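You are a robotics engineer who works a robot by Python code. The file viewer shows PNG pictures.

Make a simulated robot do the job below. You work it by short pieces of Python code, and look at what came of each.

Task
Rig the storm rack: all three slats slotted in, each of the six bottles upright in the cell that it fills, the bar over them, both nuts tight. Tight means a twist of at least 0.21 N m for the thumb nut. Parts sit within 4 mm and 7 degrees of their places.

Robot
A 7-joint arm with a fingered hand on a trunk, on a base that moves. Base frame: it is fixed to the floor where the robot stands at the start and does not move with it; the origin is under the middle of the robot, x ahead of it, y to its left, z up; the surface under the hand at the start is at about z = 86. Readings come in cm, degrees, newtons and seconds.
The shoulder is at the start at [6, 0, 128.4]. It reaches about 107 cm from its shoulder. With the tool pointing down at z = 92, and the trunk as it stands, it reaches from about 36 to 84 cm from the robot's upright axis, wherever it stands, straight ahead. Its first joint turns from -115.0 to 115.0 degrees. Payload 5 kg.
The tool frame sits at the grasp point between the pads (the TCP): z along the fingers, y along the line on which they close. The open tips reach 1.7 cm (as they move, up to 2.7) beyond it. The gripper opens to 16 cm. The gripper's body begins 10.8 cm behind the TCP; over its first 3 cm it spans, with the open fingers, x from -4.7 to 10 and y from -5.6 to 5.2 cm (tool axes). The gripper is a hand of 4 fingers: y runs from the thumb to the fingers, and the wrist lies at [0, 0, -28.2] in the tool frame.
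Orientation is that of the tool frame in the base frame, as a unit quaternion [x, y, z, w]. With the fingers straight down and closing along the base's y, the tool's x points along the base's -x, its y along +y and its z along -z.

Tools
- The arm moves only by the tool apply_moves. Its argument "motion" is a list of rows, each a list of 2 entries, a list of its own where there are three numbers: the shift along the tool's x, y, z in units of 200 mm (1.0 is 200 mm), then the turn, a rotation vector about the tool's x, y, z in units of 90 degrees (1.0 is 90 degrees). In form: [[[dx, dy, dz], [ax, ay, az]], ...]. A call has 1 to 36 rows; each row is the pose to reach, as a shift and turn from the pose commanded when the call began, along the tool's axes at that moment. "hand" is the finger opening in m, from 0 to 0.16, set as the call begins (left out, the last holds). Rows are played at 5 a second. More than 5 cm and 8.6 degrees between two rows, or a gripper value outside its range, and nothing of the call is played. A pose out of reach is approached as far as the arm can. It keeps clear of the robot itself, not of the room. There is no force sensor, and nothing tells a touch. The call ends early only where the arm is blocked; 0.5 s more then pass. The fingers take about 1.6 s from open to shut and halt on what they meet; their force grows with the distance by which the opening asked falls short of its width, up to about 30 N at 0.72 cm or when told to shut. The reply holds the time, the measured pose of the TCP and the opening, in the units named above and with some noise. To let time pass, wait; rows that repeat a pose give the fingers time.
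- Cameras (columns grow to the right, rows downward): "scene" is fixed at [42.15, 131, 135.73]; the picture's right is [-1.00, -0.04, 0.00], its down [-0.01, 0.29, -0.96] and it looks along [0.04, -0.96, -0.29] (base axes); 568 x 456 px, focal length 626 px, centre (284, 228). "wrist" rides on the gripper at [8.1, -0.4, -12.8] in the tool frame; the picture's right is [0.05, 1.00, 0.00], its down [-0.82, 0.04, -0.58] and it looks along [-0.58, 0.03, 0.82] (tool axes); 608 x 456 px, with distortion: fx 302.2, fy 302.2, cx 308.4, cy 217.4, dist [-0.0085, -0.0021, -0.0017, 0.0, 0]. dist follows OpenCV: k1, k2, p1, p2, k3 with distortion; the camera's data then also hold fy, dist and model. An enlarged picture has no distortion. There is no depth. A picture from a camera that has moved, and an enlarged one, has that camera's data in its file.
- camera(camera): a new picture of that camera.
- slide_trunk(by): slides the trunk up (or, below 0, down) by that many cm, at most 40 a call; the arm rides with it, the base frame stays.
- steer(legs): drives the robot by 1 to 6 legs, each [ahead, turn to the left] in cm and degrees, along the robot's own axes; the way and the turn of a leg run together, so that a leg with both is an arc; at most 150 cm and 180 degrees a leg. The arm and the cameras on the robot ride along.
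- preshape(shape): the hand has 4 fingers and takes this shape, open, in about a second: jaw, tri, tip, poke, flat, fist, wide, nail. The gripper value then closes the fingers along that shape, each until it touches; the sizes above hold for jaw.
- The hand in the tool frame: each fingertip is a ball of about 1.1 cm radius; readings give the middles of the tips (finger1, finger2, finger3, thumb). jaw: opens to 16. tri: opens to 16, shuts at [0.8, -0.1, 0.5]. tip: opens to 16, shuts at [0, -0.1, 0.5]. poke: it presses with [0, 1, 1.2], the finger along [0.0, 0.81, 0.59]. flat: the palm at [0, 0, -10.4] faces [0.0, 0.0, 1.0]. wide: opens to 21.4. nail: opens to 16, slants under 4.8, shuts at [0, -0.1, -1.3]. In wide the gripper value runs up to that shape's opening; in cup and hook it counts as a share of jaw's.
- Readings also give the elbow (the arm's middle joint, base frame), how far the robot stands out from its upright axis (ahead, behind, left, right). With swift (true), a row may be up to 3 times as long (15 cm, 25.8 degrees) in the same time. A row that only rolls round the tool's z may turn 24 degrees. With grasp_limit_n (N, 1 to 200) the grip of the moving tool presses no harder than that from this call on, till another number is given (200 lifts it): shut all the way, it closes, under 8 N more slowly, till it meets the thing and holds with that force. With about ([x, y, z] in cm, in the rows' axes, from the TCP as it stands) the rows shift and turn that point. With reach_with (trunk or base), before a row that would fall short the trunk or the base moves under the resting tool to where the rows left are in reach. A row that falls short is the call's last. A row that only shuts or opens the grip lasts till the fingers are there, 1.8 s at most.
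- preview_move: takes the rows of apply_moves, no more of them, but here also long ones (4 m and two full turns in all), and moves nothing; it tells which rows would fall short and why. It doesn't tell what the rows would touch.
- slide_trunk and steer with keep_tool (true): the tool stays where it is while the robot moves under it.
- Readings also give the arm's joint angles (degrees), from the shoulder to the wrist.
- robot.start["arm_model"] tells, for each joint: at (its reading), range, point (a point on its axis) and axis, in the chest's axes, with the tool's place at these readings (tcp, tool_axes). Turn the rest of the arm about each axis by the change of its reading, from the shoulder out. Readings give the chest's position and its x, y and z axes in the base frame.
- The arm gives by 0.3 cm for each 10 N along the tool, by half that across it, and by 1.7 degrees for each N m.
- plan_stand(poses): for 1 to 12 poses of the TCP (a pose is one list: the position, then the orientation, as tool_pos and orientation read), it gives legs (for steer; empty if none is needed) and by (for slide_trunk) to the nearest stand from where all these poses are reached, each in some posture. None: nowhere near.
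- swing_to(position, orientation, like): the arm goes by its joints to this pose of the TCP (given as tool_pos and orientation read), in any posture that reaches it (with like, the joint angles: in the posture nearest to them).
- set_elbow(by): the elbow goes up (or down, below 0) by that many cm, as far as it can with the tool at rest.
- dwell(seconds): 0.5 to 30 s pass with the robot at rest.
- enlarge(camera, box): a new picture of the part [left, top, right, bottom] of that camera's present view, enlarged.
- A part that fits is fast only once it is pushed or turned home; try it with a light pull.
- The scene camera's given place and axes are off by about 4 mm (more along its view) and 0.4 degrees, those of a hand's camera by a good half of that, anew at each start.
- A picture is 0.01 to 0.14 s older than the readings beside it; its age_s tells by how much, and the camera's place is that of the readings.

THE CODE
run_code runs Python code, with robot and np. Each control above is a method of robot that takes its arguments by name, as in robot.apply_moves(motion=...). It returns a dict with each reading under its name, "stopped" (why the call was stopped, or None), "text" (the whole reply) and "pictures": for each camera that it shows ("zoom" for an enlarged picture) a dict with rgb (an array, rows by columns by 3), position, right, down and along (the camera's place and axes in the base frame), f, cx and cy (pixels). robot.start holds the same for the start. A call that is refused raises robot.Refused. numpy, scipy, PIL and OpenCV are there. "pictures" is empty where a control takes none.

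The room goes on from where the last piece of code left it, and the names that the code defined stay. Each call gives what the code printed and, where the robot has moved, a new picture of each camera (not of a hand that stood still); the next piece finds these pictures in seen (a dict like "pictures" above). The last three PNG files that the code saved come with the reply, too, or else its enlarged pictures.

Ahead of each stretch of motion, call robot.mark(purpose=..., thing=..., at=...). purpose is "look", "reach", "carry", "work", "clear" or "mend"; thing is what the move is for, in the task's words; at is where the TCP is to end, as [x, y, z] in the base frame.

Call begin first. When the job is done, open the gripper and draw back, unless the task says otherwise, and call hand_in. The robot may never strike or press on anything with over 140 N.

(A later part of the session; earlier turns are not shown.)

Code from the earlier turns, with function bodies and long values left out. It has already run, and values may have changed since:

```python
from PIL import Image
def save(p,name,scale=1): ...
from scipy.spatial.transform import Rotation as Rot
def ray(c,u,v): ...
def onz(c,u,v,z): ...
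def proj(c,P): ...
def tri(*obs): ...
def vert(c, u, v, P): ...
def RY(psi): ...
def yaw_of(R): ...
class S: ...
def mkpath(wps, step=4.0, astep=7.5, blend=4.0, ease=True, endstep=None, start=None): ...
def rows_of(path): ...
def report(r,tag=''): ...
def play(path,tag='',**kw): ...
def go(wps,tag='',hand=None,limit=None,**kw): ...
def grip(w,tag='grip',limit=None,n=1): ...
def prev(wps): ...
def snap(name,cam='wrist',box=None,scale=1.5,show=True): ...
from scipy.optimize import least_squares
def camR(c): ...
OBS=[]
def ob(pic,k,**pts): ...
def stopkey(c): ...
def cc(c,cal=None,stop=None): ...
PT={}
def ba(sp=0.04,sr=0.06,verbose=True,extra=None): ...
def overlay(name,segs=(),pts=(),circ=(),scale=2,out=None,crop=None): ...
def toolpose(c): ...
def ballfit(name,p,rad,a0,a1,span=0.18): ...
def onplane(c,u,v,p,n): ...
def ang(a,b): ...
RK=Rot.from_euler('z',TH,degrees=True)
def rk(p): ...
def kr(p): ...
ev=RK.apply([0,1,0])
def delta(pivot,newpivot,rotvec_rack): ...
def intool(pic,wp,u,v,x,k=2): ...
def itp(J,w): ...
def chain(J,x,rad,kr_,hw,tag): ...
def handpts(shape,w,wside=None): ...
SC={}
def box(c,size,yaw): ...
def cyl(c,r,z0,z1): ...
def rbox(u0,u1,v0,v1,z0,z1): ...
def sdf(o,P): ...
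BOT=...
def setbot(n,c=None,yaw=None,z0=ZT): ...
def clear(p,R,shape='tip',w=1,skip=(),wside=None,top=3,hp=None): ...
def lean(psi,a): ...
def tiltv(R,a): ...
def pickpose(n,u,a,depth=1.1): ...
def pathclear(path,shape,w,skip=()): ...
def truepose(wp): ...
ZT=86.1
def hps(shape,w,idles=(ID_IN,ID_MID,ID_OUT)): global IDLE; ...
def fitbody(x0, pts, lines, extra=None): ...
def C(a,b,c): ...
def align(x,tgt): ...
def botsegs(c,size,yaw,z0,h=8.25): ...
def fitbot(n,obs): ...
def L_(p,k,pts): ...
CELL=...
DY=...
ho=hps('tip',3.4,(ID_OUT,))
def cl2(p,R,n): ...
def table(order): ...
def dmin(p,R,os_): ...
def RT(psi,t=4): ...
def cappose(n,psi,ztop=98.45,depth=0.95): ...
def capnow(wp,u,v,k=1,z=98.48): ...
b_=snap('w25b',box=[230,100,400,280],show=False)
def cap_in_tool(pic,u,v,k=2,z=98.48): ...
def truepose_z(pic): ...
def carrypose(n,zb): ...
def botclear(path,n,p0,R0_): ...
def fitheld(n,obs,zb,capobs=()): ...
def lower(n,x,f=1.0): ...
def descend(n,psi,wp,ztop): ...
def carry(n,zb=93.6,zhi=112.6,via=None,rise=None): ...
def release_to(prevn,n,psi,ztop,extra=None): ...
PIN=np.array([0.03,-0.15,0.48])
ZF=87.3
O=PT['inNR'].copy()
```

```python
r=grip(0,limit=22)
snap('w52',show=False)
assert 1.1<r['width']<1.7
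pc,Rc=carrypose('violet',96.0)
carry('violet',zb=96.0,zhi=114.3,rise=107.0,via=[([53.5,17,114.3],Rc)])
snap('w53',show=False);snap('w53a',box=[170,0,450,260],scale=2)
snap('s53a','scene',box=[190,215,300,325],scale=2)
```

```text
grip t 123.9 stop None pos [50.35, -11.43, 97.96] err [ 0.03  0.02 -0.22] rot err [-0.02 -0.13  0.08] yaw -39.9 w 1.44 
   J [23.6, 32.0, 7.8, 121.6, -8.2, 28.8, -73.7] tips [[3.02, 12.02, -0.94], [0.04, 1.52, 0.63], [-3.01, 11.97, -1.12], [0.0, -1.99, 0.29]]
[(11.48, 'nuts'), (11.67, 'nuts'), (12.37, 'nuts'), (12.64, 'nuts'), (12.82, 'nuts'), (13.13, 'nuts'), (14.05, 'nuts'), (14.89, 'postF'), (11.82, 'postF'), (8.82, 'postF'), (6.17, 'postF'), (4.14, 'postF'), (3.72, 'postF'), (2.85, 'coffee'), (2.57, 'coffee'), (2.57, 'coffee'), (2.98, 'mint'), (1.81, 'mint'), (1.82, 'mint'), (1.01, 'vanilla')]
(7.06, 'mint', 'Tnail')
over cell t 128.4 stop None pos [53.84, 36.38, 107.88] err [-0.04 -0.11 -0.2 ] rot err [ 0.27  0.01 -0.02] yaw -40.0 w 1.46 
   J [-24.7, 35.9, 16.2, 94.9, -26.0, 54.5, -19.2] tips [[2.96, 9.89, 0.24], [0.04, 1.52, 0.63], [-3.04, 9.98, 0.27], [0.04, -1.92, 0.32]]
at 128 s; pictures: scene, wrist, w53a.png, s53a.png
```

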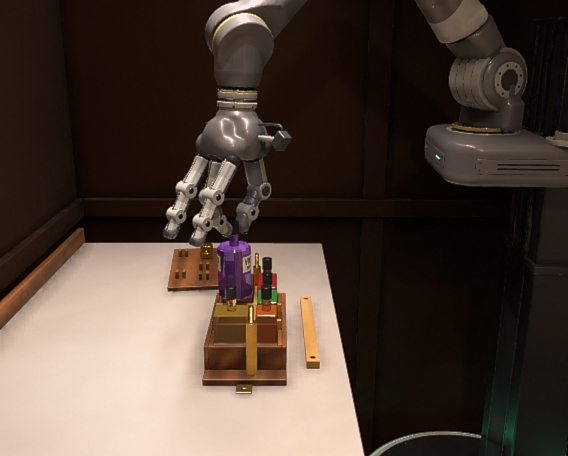

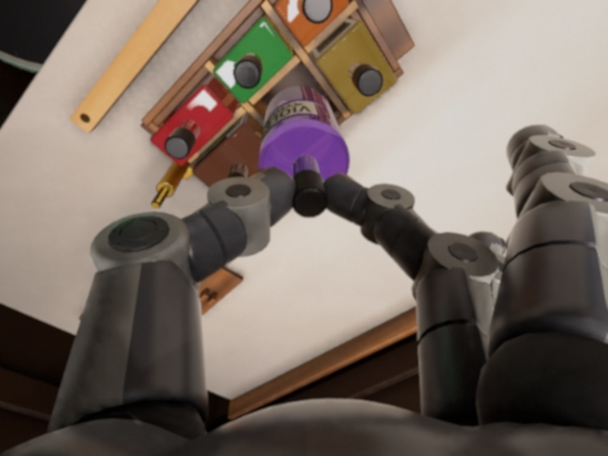

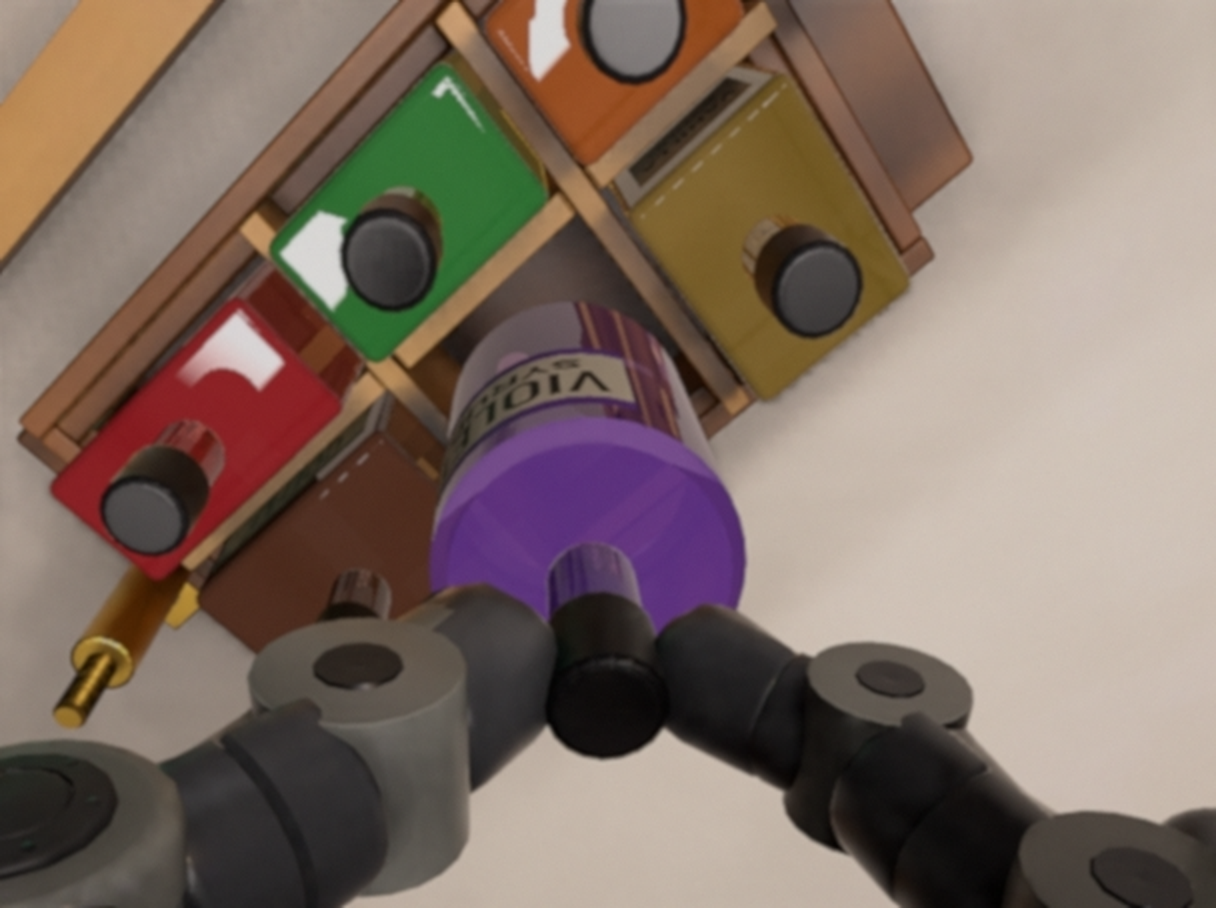

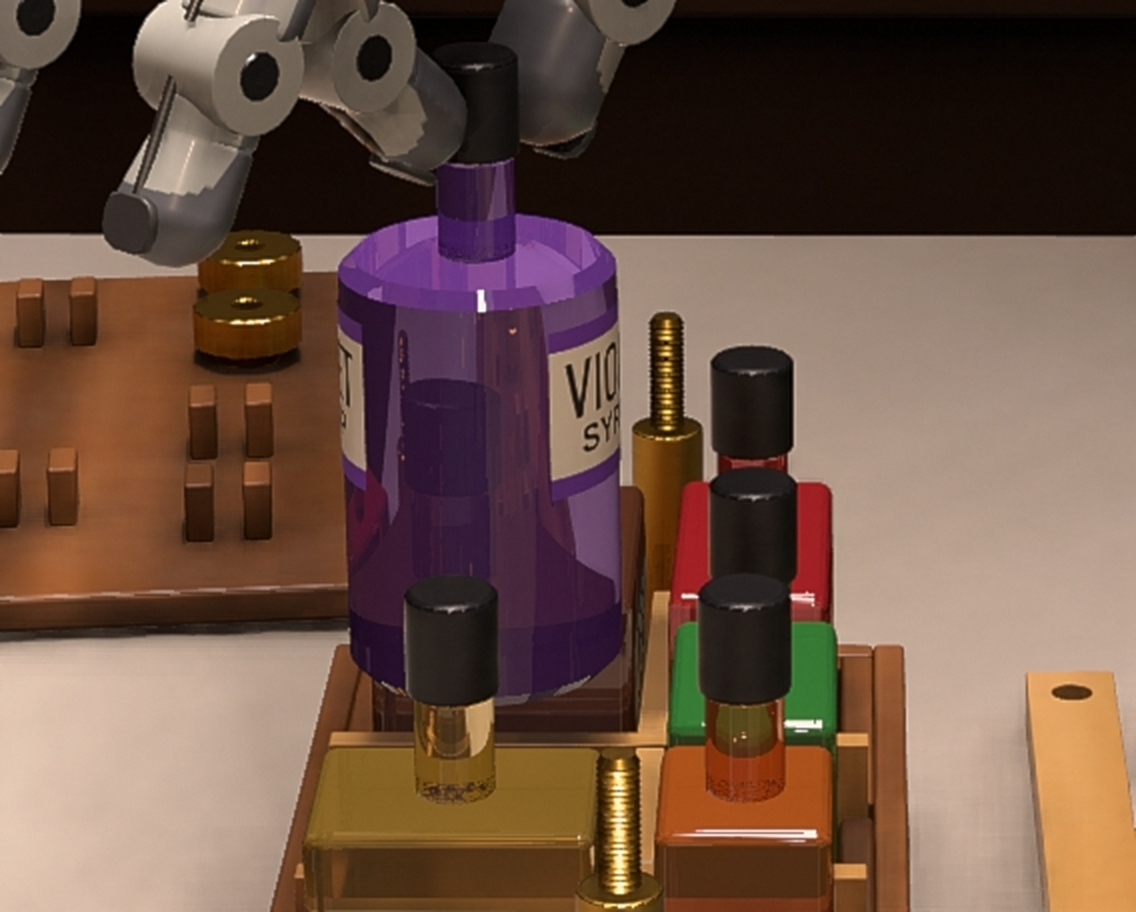

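```python
ob('w53a',2,postF=(69,717),chR=(146,514),miR=(387,260),orR=(633,24),nearL=(933,257),vaR=(816,289));ob('s53a',2,vaR=(450,594))
ba(sp=0.07,sr=0.08,verbose=False);O=PT['inNR'].copy();O[2]=0;print(rk(PT['vaR']))
def cylres(x):
    c0=kr(x[:3]);R=Rot.from_rotvec(RK.apply([x[3],x[4],0]),degrees=True);ax=R.apply([0,0,1]);o=[]
    for p,u,v in [('w53a',608,706),('s53a',477,57)]: o+=list(proj(cc(p),c0+ax*12.38)[0]-[u/2,v/2])
    for p,u,v in [('w53a',446,430),('w53a',700,420),('s53a',338,290),('s53a',350,650),('s53a',617,290),('s53a',621,650)]:
        c=cc(p);O_,d=ray(c,u/2,v/2);n=np.cross(d,ax);n/=np.linalg.norm(n);o.append((abs((c0-O_)@n)-x[5])*c['f']/np.linalg.norm(c0-O_))
    t=np.linspace(0,2*np.pi,720)
    for p,u,v in [('w53a',577,302),('w53a',520,314),('w53a',630,318),('w53a',475,350),('s53a',520,697)]:
        q=proj(cc(p),c0+R.apply(np.c_[x[5]*np.cos(t),x[5]*np.sin(t),0*t+.1]));j=np.linalg.norm(q-[u/2,v/2],axis=1).argmin();tg=q[(j+1)%719]-q[j-1];tg/=np.linalg.norm(tg);e=np.array([u/2,v/2])-q[j];o.append(tg[0]*e[1]-tg[1]*e[0])
    return np.array(o)
s_=least_squares(cylres,[*CELL['violet'],96,0,0,2.62],diff_step=1e-4);print(s_.x,s_.fun.round(1),CELL['violet'])
x=np.r_[s_.x[:5],0]
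assert np.abs(x[:2]-CELL['violet']).max()<0.4 and np.abs(x[3:]).max()<2
xx=x.copy();xx[3:5]*=0.7
p1,R1=align(xx,[*CELL['violet'],x[2]-0.6]);e0=S.last['tool_pos'][2]-S.p[2];tot=x[2]-0.6-ZF
r=play([(p1,R1)]+[(p1-[0,0,d],R1) for d in (0.9,2.1,3.2,4.1,4.7)],'rim')
assert r['tool_pos'][2]-S.p[2]-e0<0.25
r=go([(p1-[0,0,tot+0.08],R1)],'down',step=1.5,endstep=0.3)
snap('w54',show=False)
snap('s54a','scene',box=[190,245,300,355],scale=2)
```

```text
cost 72.44396975391032 n 226 
wrist [-0.17  0.16  0.3   0.02  0.01 -0.21] [0.04 0.08 0.12 0.07 0.07 0.07] 
scene [-0.06 -0.3  -0.31  0.07  0.21 -0.07] [0.12 0.18 0.19 0.07 0.06 0.08]
big []
[ 7.12 -2.12 99.68]
[ 6.98 -7.92 96.07 -0.17 -0.27  2.69] [-0.  -0.6 -1.2 -2.2  1.3  1.1  0.6 -0.8 -0.4  0.  -0.1 -0.8  0.6 -0.3 -1.7] (7.02, -7.9)
rim t 130.0 stop None pos [53.86, 36.43, 102.61] err [-0.1  -0.05 -0.17] rot err [ 0.17 -0.18 -0.02] yaw -40.0 w 1.46 
   J [-25.5, 40.6, 15.1, 95.8, -25.8, 48.0, -16.1] tips [[2.96, 9.89, 0.24], [0.04, 1.52, 0.63], [-3.04, 9.98, 0.27], [0.04, -1.92, 0.32]]
down t 131.2 stop None pos [53.87, 36.45, 99.22] err [-0.09 -0.03 -0.02] rot err [ 0.17 -0.18 -0.02] yaw -40.0 w 1.47 
   J [-26.1, 44.0, 14.3, 95.8, -25.7, 44.0, -14.3] tips [[2.96, 9.89, 0.24], [0.04, 1.52, 0.63], [-3.04, 9.98, 0.27], [0.04, -1.92, 0.32]]
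at 131 s; pictures: scene, wrist, s54a.png
```

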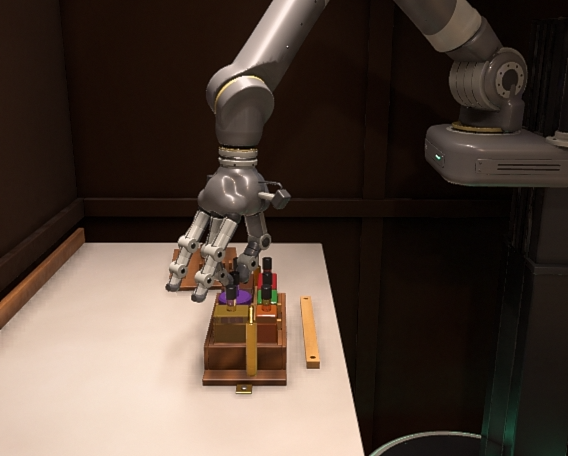

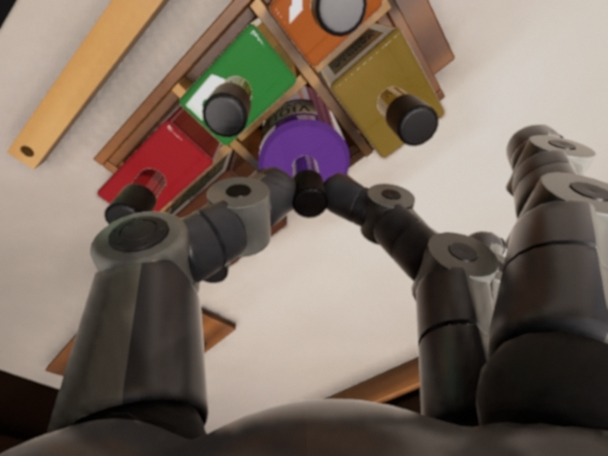

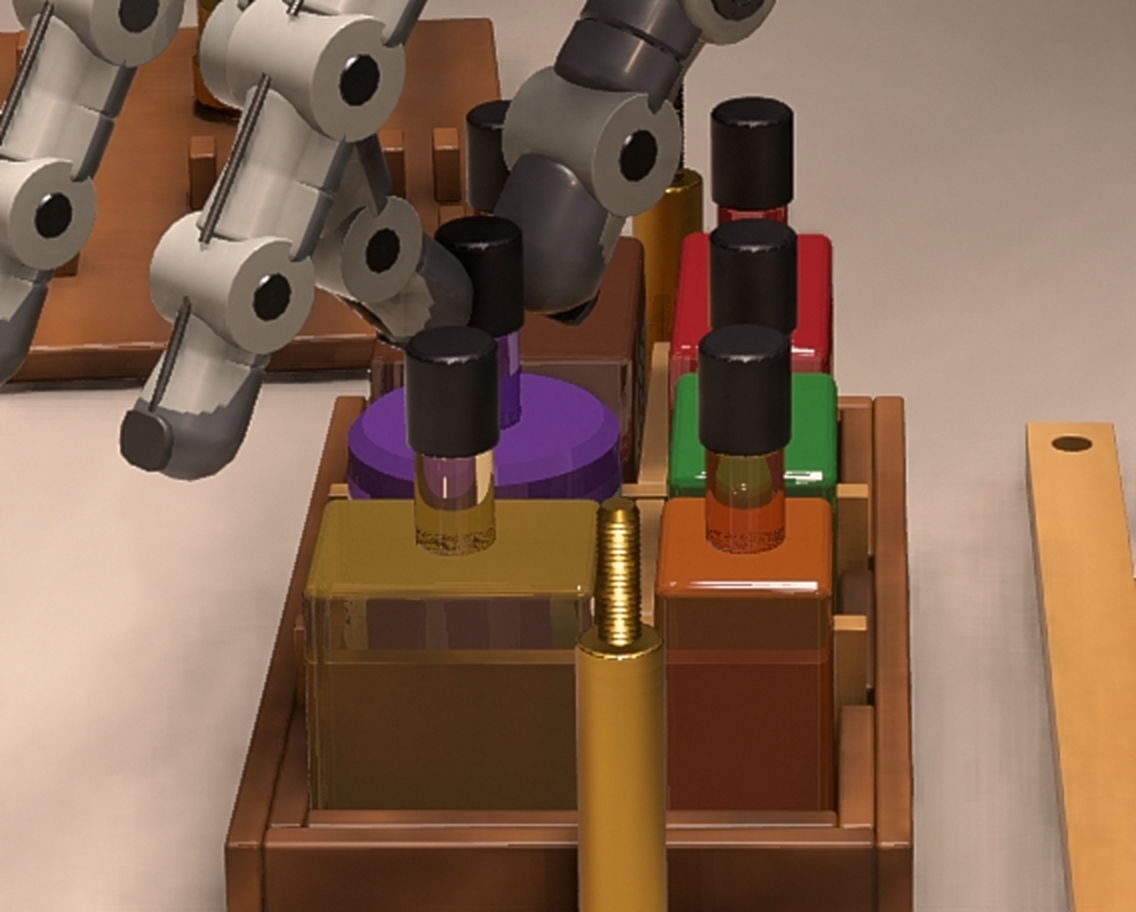

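```python
for n in ['holeF','holeN','postF','postN']: print(n,PT[n],rk(PT[n]))
print('holes',np.linalg.norm(PT['holeF']-PT['holeN']),'posts',np.linalg.norm(PT['postF']-PT['postN']),ang(PT['holeF'],PT['holeN']),ang(PT['postF'],PT['postN']))
w=cc('w8a');zb_=PT['holeF'][2]
print('far end',[rk(onz(w,u/2,v/2,zb_)) for u,v in[(144,786),(222,790),(161,744),(197,744)]],'table edge',[rk(onz(w,u/2,v/2,ZT)) for u,v in[(0,760),(22,900)]])
w=cc('w4a');print('near end',[rk(onz(w,u/2,v/2,zb_)) for u,v in[(222,98),(316,100),(254,165),(298,165)]],'edge',[rk(onz(w,u/2,v/2,ZT)) for u,v in[(43,0),(208,800)]])
w=cc('w38a');print('base',[rk(onz(w,u/2,v/2,87.2)) for u,v in[(412,93),(909,45)]],'thread dia',np.linalg.norm(onz(w,659/2,212/2,98.4)-onz(w,703/2,210/2,98.4)))
w=cc('w8a');print('base far',[rk(onz(w,u/2,v/2,87.2)) for u,v in[(335,630),(826,675)]])
s_=cc('s54a');P=onz(s_,1071/2,443/2,zb_);print(rk(P))
for n,c in dict(cherry='chR',mint='miR',orange='orR',vanilla='vaR').items(): setbot(n,PT[c][:2],BOT[n]['yaw']+DY[n],87.3)
setbot('violet',kr([*CELL['violet'],0])[:2],0,87.3)
SC['base']=[rbox(-1.35,11.25,-23.1,4.4,ZT,87.2)]
d=PT['holeN']-PT['holeF'];d[2]=0;d/=np.linalg.norm(d);psb=ang(PT['holeF'],PT['holeN'])+90
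for s_ in (2.6,3.0,3.4,3.8):
    q=PT['holeF']+d*s_;q[2]=ZT+1.45+0.5;R=RT(psb,2)
    q2=PT['postF']+ev*s_;q2[2]=95.9+1.45+0.5
    print(s_,clear(q,R,hp=hps('tip',3.1),skip=['table']),clear(q2,RT(92.5,2),hp=hps('tip',3.1),skip=['postF']))
prev([(S.p+[0,0,7],S.R),(q+[0,0,15],RT(30)),(q+[0,0,15],R),(q,R),(q2+[0,0,5],RT(92.5)),(q2,RT(92.5))])
```

```text
holeF [42.2  17.67 87.46] [ -5.44 -26.11  87.46]
holeN [40.96 41.4  87.49] [-5.65 -2.35 87.49]
postF [51.29 22.95 98.46] [  3.87 -21.23  98.46]
postN [50.23 46.72 98.58] [ 3.85  2.56 98.58]
holes 23.760853111988215 posts 23.79527550516668 3.0021811324815544 2.559592562126636
far end [array([ -6.5 , -27.47,  87.46]), array([ -4.43, -27.39,  87.46]), array([ -5.92, -26.18,  87.46]), array([ -4.97, -26.09,  87.46])] table edge [array([-10.86, -27.79,  86.1 ]), array([-11.01, -32.36,  86.1 ])]
near end [array([-6.68, -1.11, 87.46]), array([-4.59, -1.03, 87.46]), array([-6.17, -2.38, 87.46]), array([-5.16, -2.33, 87.46])] edge [array([-10.81,   0.43,  86.1 ]), array([-10.99, -21.18,  86.1 ])]
base [array([-1.34,  4.1 , 87.2 ]), array([11.11,  4.13, 87.2 ])] thread dia 0.7556144967477012
base far [array([ -1.3 , -22.71,  87.2 ]), array([ 11.2 , -22.69,  87.2 ])]
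[ -5.41 -26.07  87.46]
2.6 [(0.26, 'base', 'Ttip'), (0.87, 'postF', 'Tk'), (2.21, 'walls', 'Tk')] [(0.28, 'cherry', 'F2nail'), (0.36, 'coffee', 'Tnail'), (3.76, 'long', 'F2nail')]
3.0 [(0.21, 'base', 'Ttip'), (0.7, 'postF', 'Tk'), (1.82, 'walls', 'Tk')] [(0.28, 'cherry', 'F2nail'), (0.36, 'coffee', 'Tnail'), (3.76, 'long', 'F2nail')]
3.4 [(0.22, 'base', 'Ttip'), (0.63, 'postF', 'Tk'), (1.43, 'walls', 'Tk')] [(0.28, 'cherry', 'F2nail'), (0.36, 'coffee', 'Tnail'), (3.76, 'long', 'F2nail')]
3.8 [(0.22, 'base', 'Ttip'), (0.66, 'postF', 'Tk'), (1.03, 'walls', 'T')] [(0.27, 'coffee', 'Tk'), (0.28, 'cherry', 'F2nail'), (3.76, 'long', 'F2nail')]
every row is in reach
fingertips at the last pose, as now bent (base frame): [[41.4, 23.3, 98.0], [49.6, 26.6, 97.1], [41.0, 29.3, 98.0], [53.0, 26.8, 97.2]]
at 131 s; pictures: scene, wrist
```

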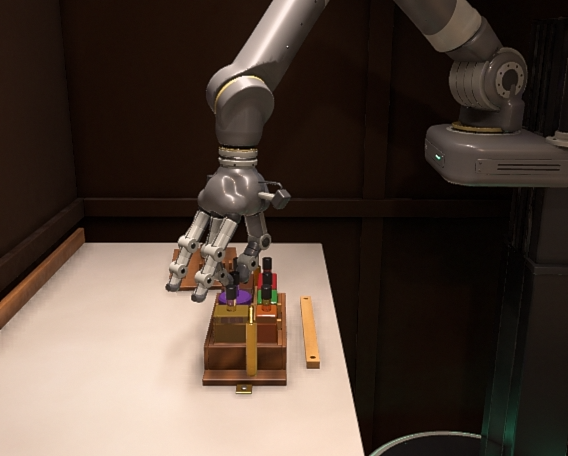

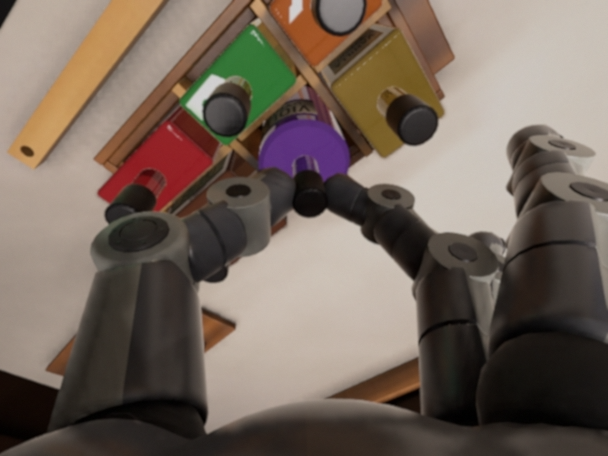

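```python
robot.mark(purpose='clear',thing='violet bottle',at=list(S.p+[0,0,6]))
grip(3.0,'release')
wps=[(S.p+[0,0,6],S.R),([49,31,106],RT(-10,2))]
path=mkpath(wps,blend=3);print([clear(p,R,hp=ho)[0] for p,R in path])
r=play(path,'up')
q=PT['holeF']+d*2.6
robot.mark(purpose='reach',thing='bar',at=[q[0],q[1],87.2])
r=robot.preshape(shape='nail');report(r,'nail')
wps=[([q[0]+1,q[1]+1,105.5],RY(75)),([q[0],q[1],102],RY(psb)),([q[0],q[1],96],RY(psb))]
path=mkpath(wps,blend=3,astep=8.2);print([clear(p,R,hp=hps('tip',16 if i<8 else 3.2))[0] for i,(p,R) in enumerate(path)])
```

```text
release t 132.7 stop None pos [53.92, 36.46, 99.15] err [-0.04 -0.02 -0.09] rot err [ 0.17 -0.18 -0.02] yaw -40.0 w 3.02 
   J [-26.1, 44.1, 14.2, 95.8, -25.7, 43.9, -14.2] tips [[2.94, 12.37, -1.4], [-0.04, 2.5, 0.65], [-3.08, 12.3, -1.33], [0.01, -2.79, 0.37]]
[(0.99, 'violet', 'Ttip'), (3.5, 'violet', 'F2nail'), (3.85, 'violet', 'F2nail'), (4.01, 'violet', 'F2nail'), (4.11, 'cherry', 'Tnail'), (4.26, 'cherry', 'Tnail'), (4.35, 'cherry', 'Tnail')]
up t 134.6 stop None pos [48.91, 30.94, 105.78] err [-0.09 -0.06 -0.22] rot err [-0.06 -0.17  0.13] yaw -9.9 w 3.01 
   J [-16.1, 31.9, 23.5, 107.7, -29.3, 49.2, -44.7] tips [[2.94, 12.37, -1.4], [-0.04, 2.5, 0.65], [-2.98, 12.2, -1.2], [0.01, -2.79, 0.37]]
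nail t 135.5 stop None pos [48.91, 30.91, 105.67] err [-0.09 -0.09 -0.33] rot err [-0.16 -0.04  0.01] yaw -10.0 w 15.99 
   J [-16.1, 32.0, 23.5, 107.6, -29.3, 49.4, -44.7] tips [[2.94, 12.37, -1.4], [0.0, 8.96, 0.77], [-2.98, 12.2, -1.2], [0.0, -8.75, 0.68]]
[(5.02, 'orange', 'F2nail'), (4.96, 'mint', 'F2tip'), (4.96, 'mint', 'F2tip'), (4.94, 'mint', 'F3tip'), (5.23, 'mint', 'F3tip'), (6.08, 'mint', 'F3tip'), (6.46, 'postF', 'Ttip'), (6.48, 'postF', 'Ttip'), (6.45, 'postF', 'Tnail'), (6.73, 'postF', 'Tnail'), (7.0, 'postF', 'Tnail'), (6.71, 'postF', 'Tnail'), (6.2, 'postF', 'Ttip'), (4.93, 'postF', 'Tk'), (3.8, 'postF', 'Tk'), (2.6, 'postF', 'Tk')]
at 135 s; pictures: scene, wrist
```

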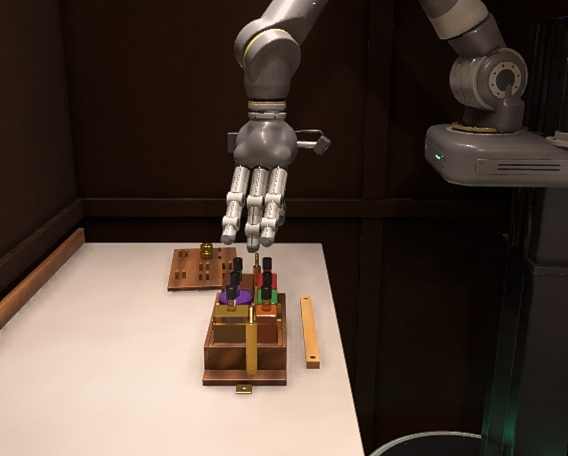

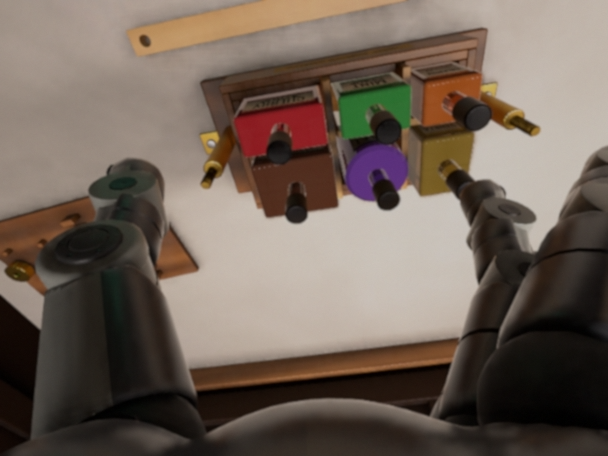

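```python
r=play(path,'above bar',hand=3.1)
print(r['text'].split('joints allow')[1][:60])
snap('w55',show=False);snap('w55a',box=[170,30,450,400],scale=2)
snap('s55a','scene',box=[255,205,385,315],scale=2)
```

```text
above bar t 139.2 stop None pos [42.07, 20.23, 95.88] err [ 0.   -0.04 -0.12] rot err [-0.    0.16  0.16] yaw 93.2 w 3.1 
   J [1.4, 37.6, 34.1, 127.5, -54.6, 32.4, -121.8] tips [[2.94, 12.37, -1.4], [0.08, 2.58, -1.23], [-2.95, 12.47, -1.48], [0.02, -2.79, -1.41]]
 a turn about the tool's z of: [360.0, -60.0]
trunk travel l
at 139 s; pictures: scene, wrist, w55a.png, s55a.png
```

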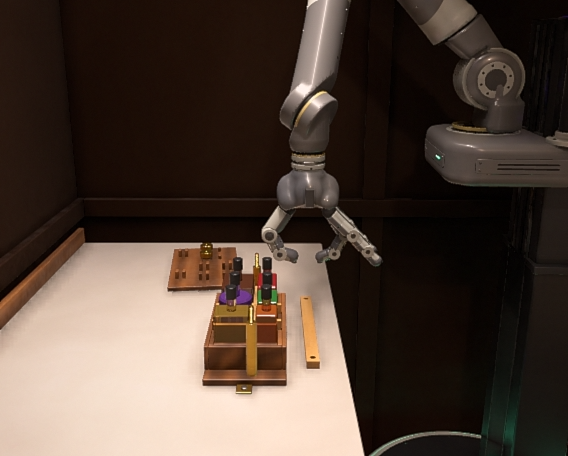

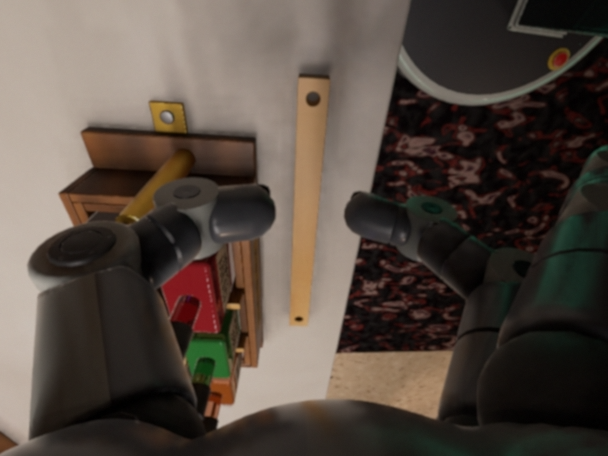

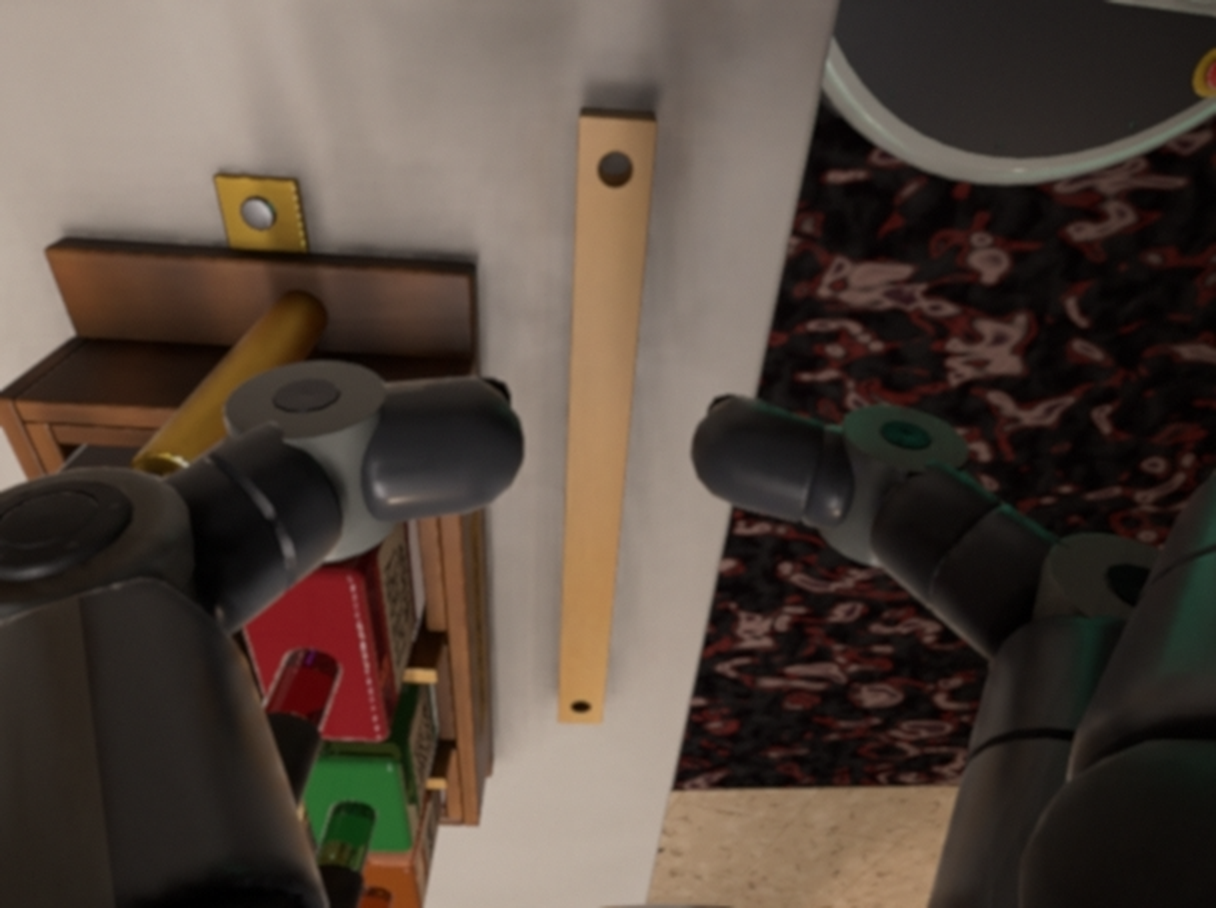

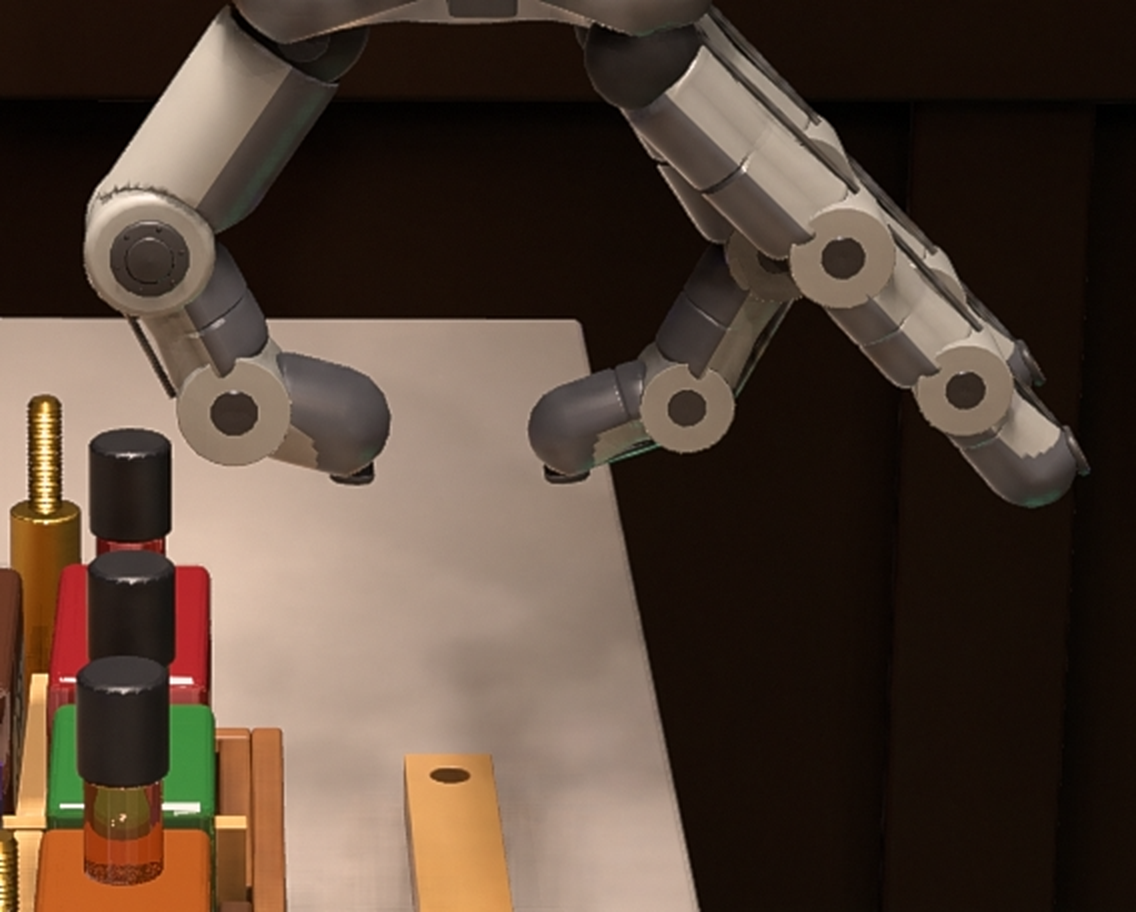

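```python
ob('w55a',2,holeF=(615,169),holeN=(580,707),farL=(0,396)) if False else ob('w55a',2,holeF=(615,169),holeN=(580,707))
ob('w55a',2,nearR=(478,825));ob('s55a',2,holeF=(449,775),postF=(44,401))
ba(sp=0.07,sr=0.08,verbose=False);O=PT['inNR'].copy();O[2]=0
for n in ['holeF','holeN','postF','postN']: print(n,rk(PT[n]))
w=cc('w55a');print('plate corner',rk(onz(w,475/2,266/2,87.2)),'bar end top',rk(onz(w,581/2,116/2,PT['holeF'][2])),rk(onz(w,657/2,120/2,PT['holeF'][2])))
P=onz(w,619/2,118/2,PT['holeF'][2]);print('bar end foot',vert(w,619/2,110/2,P))
c=cc('s22a');P=onz(c,1029/2,803/2,PT['holeN'][2]);print('near end',rk(P),vert(c,1029/2,863/2,P))
print([intool('s55a','w55',*a) for a in [(352,484,-.5),(566,482,-.5),(149,259,-1.35),(234,413,-1.25),(686,408,-1.1),(338,420,0),(575,427,0)]])
print(truepose('w55')[0]-S.p)
```

```text
cost 72.91268585196637 n 231 
wrist [-0.17  0.16  0.31  0.03  0.01 -0.22] [0.04 0.08 0.12 0.07 0.07 0.06] 
scene [-0.07 -0.31 -0.31  0.06  0.22 -0.09] [0.12 0.17 0.18 0.07 0.06 0.08]
big []
holeF [ -5.44 -26.11  87.45]
holeN [-5.65 -2.35 87.5 ]
postF [  3.87 -21.23  98.46]
postN [ 3.85  2.56 98.58]
plate corner [ -1.48 -22.99  87.2 ] bar end top [ -4.45 -27.4   87.45] [ -6.47 -27.44  87.45]
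bar end foot [42.22 16.36 86.36]
near end [-5.63 -1.04 87.5 ] [40.89 42.7  86.16]
[array([-0.5 , -2.49,  0.08]), array([-0.5 ,  2.35,  0.07]), array([-1.35, -7.03, -5.54]), array([-1.25, -5.16, -1.89]), array([-1.1 ,  4.96, -1.89]), array([ 0.  , -2.8 , -1.28]), array([ 0.  ,  2.57, -1.07])]
[-0.   -0.04 -0.08]
at 139 s; pictures: none, as the robot has not moved
```

```python
d=PT['holeN']-PT['holeF'];d[2]=0;d/=np.linalg.norm(d);psb=ang(PT['holeF'],PT['holeN'])+90
q=PT['holeF']+d*1.85;Rb=RY(psb-0.15);q=q-Rb.apply([0,-0.1,0]);q[2]=86.27
robot.mark(purpose='reach',thing='bar',at=list(q))
r=go([(q+[0,0.03,4],Rb),(q+[0,0.03,0],Rb)],'at bar',step=2.6,endstep=0.4,blend=2)
snap('w56',show=False);snap('w56a',box=[170,60,450,420],scale=2)
snap('s56a','scene',box=[265,250,365,330],scale=2)
```

```text
at bar t 140.8 stop None pos [42.06, 19.6, 86.06] err [ 0.06  0.06 -0.21] rot err [-0.08  0.08  0.31] yaw 93.2 w 3.1 
   J [-11.0, 48.8, 18.4, 124.2, -63.2, 18.6, -107.0] tips [[2.94, 12.37, -1.4], [0.08, 2.58, -1.23], [-2.95, 12.47, -1.48], [0.02, -2.79, -1.41]]
at 141 s; pictures: scene, wrist, w56a.png, s56a.png
```

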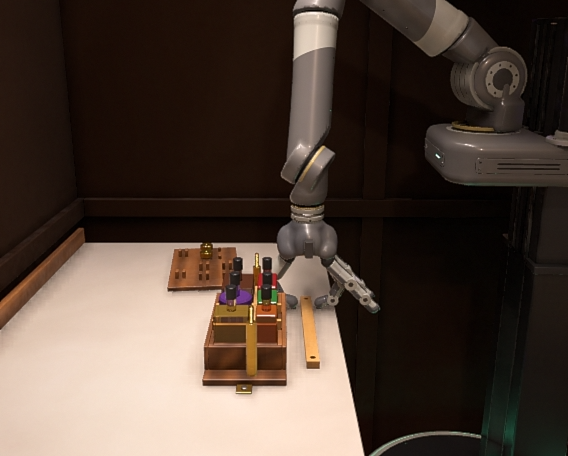

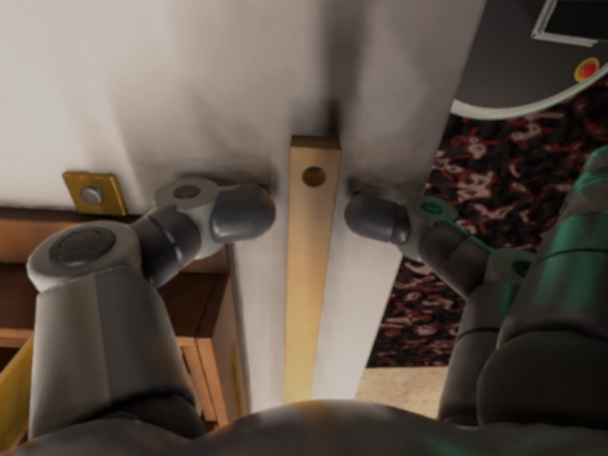

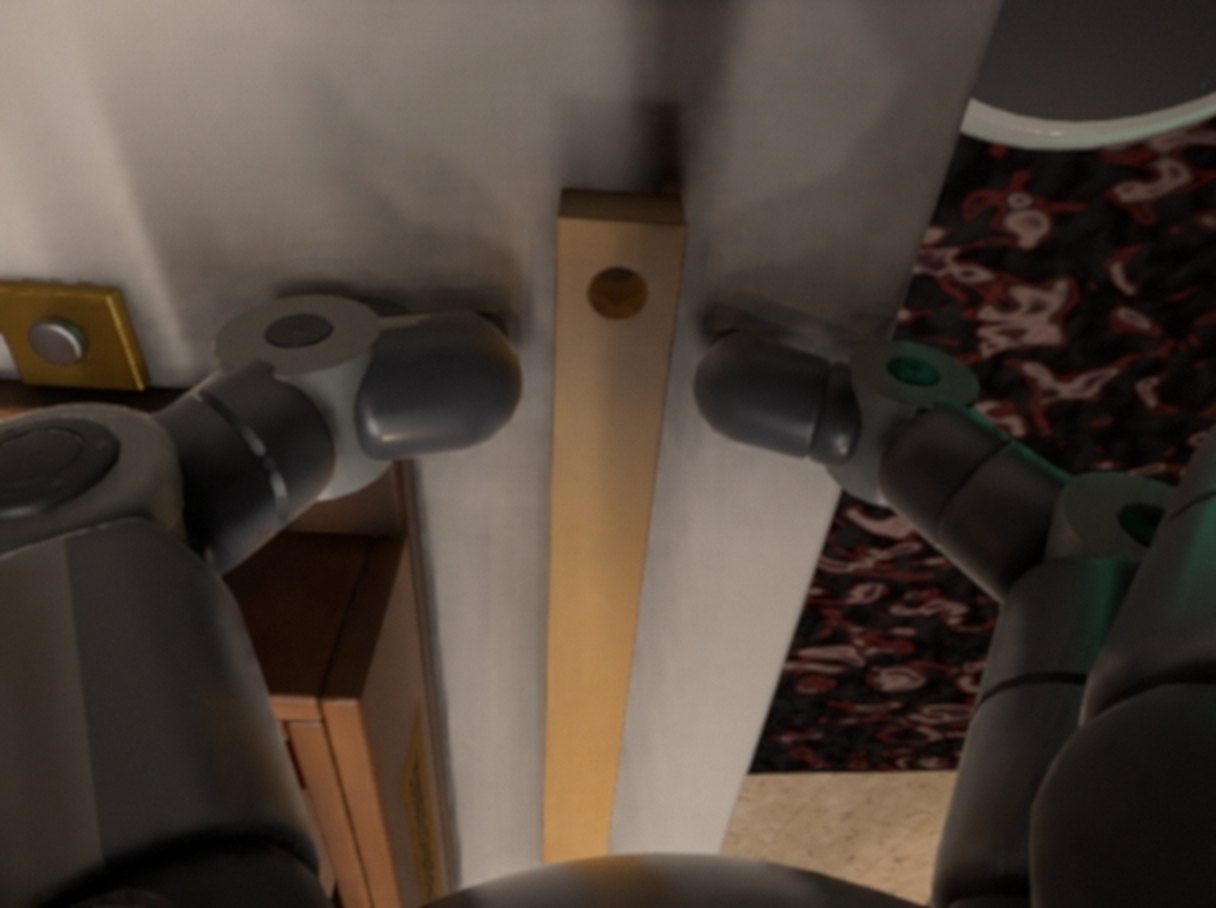

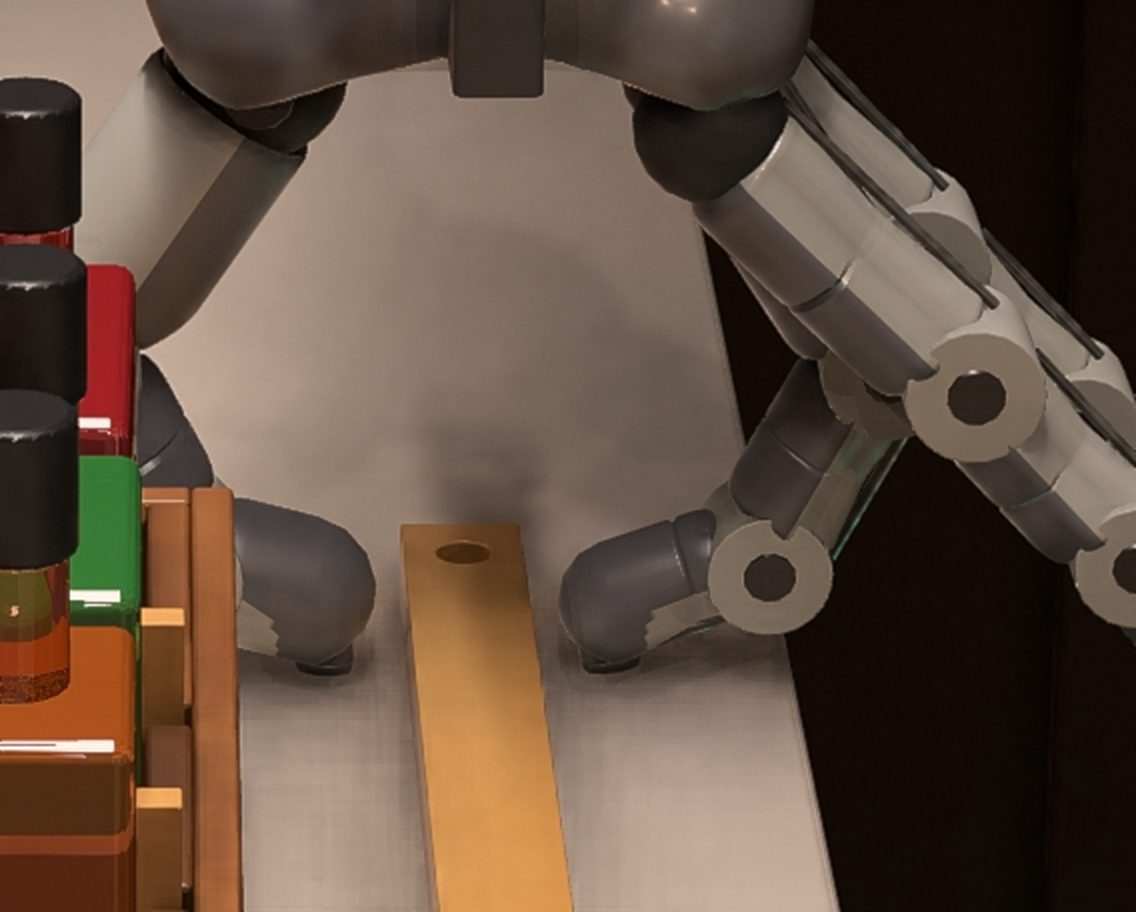

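```python
r=play([(S.p+[0,0,-0.25],S.R)],'touch')
snap('w57',show=False);print(toolpose('w57')[0]-S.p)
snap('s57a','scene',box=[265,250,365,330],scale=2)
```

```text
touch t 141.3 stop None pos [41.96, 19.6, 85.91] err [-0.04  0.06 -0.11] rot err [-0.    0.16 -0.1 ] yaw 92.8 w 3.1 
   J [-11.4, 49.0, 18.0, 124.1, -63.2, 18.2, -106.2] tips [[2.94, 12.37, -1.4], [0.08, 2.58, -1.23], [-2.95, 12.47, -1.48], [0.02, -2.79, -1.41]]
[ 0.15 -0.1  -0.01]
at 141 s; pictures: scene, wrist, s57a.png
```

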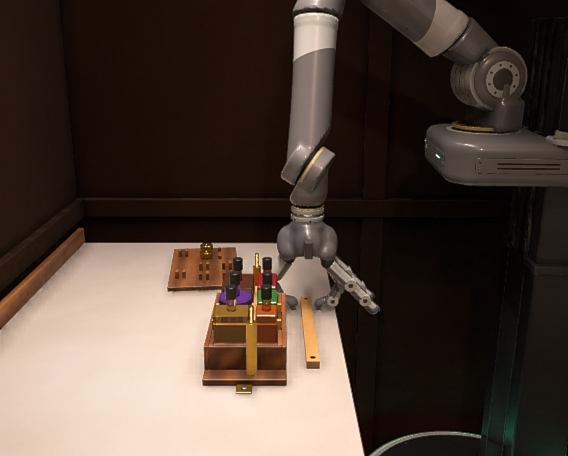

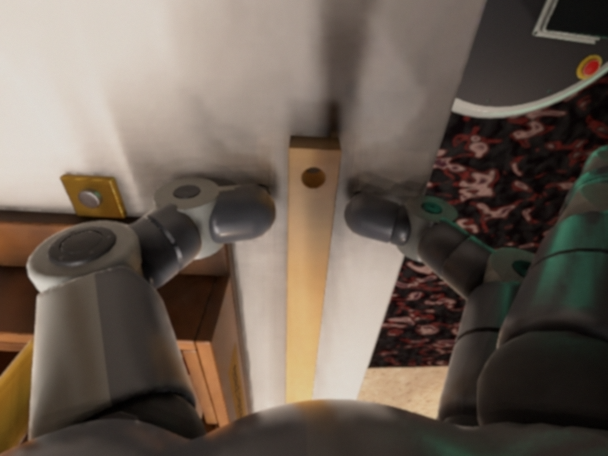

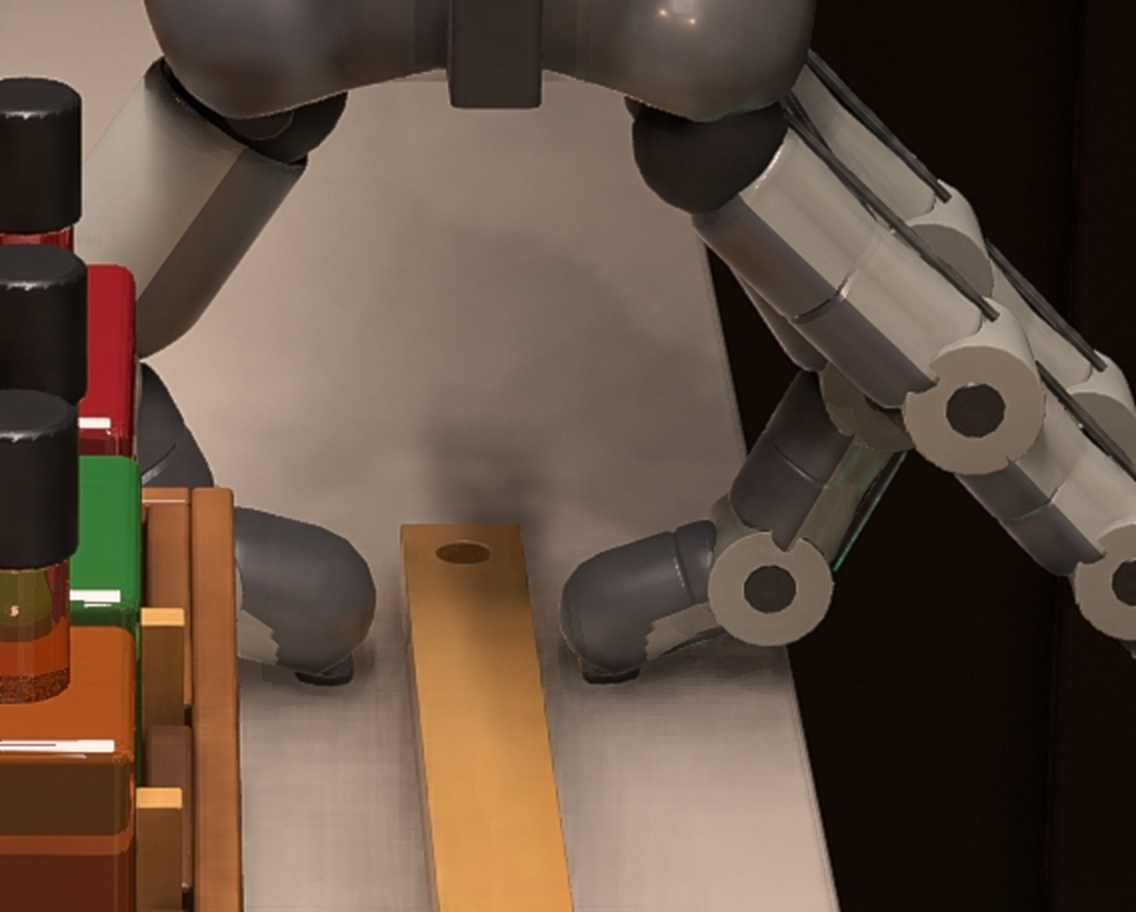

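```python
r=grip(0,limit=28)
snap('w58',show=False);a=snap('s58a','scene',box=[265,280,365,380],show=False)
assert 1.5<r['width']<2.3
robot.mark(purpose='carry',thing='bar',at=list(kr([3.87,-19.3,96.0])))
r=play([(S.p+[0,0,z],S.R) for z in (0.5,1.3,2.1,2.6)],'lift')
snap('w59',show=False);b_=snap('s59a','scene',box=[265,280,365,380],show=False)
Image.fromarray(np.concatenate([a['rgb'],b_['rgb']],1)).resize((1704,684),Image.LANCZOS).save('cmp.png')
```

```text
grip t 142.8 stop None pos [41.97, 19.59, 85.89] err [-0.03  0.05 -0.13] rot err [-0.08  0.08 -0.1 ] yaw 92.8 w 1.48 
   J [-11.4, 49.0, 18.0, 124.1, -63.2, 18.2, -106.2] tips [[3.05, 11.23, -0.48], [0.05, 1.66, -1.23], [-2.99, 11.32, -0.51], [0.0, -2.13, -1.5]]
Traceback (most recent call last):
  File "code86", line 4, in <module>
    assert 1.5<r['width']<2.3
           ^^^^^^^^^^^^^^^^^^
AssertionError
at 143 s; pictures: scene, wrist, 306_zoom.png
```

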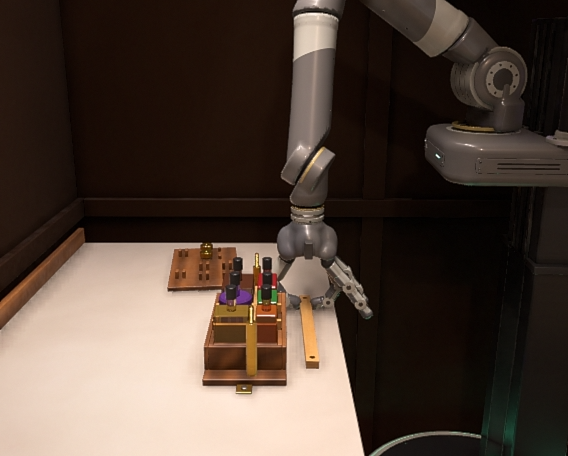

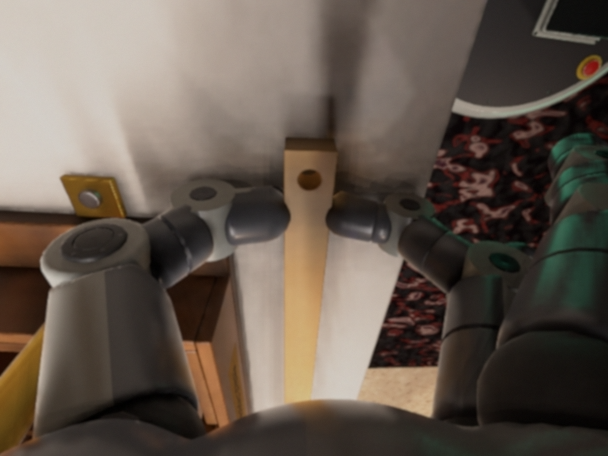

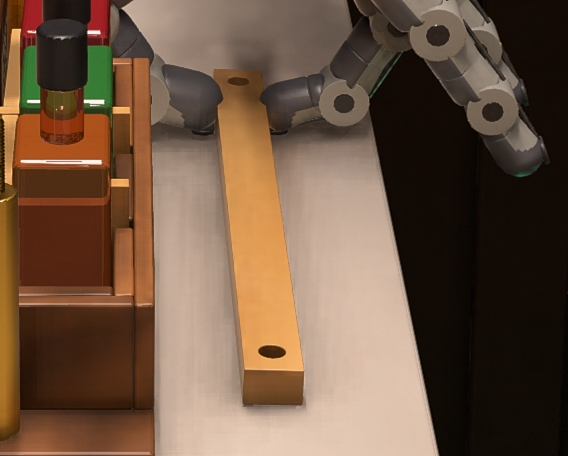

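```python
robot.mark(purpose='carry',thing='bar',at=list(kr([3.87,-19.3,96.0])))
r=play([(S.p+[0,0,z],S.R) for z in (0.5,1.3,2.1,2.6)],'lift')
snap('w59',show=False);b_=snap('s59a','scene',box=[265,280,365,380],show=False)
Image.fromarray(np.concatenate([a['rgb'],b_['rgb']],1)).resize((1704,684),Image.LANCZOS).save('cmp.png')
```

```text
lift t 144.0 stop None pos [42.07, 19.51, 88.56] err [ 0.07 -0.03 -0.06] rot err [-0.08 -0.08 -0.1 ] yaw 92.8 w 1.44 
   J [-8.1, 45.8, 21.9, 125.5, -61.2, 21.9, -110.4] tips [[2.96, 9.48, 0.39], [0.05, 1.66, -1.23], [-2.95, 10.03, 0.32], [0.0, -2.13, -1.5]]
at 144 s; pictures: scene, wrist, cmp.png
```

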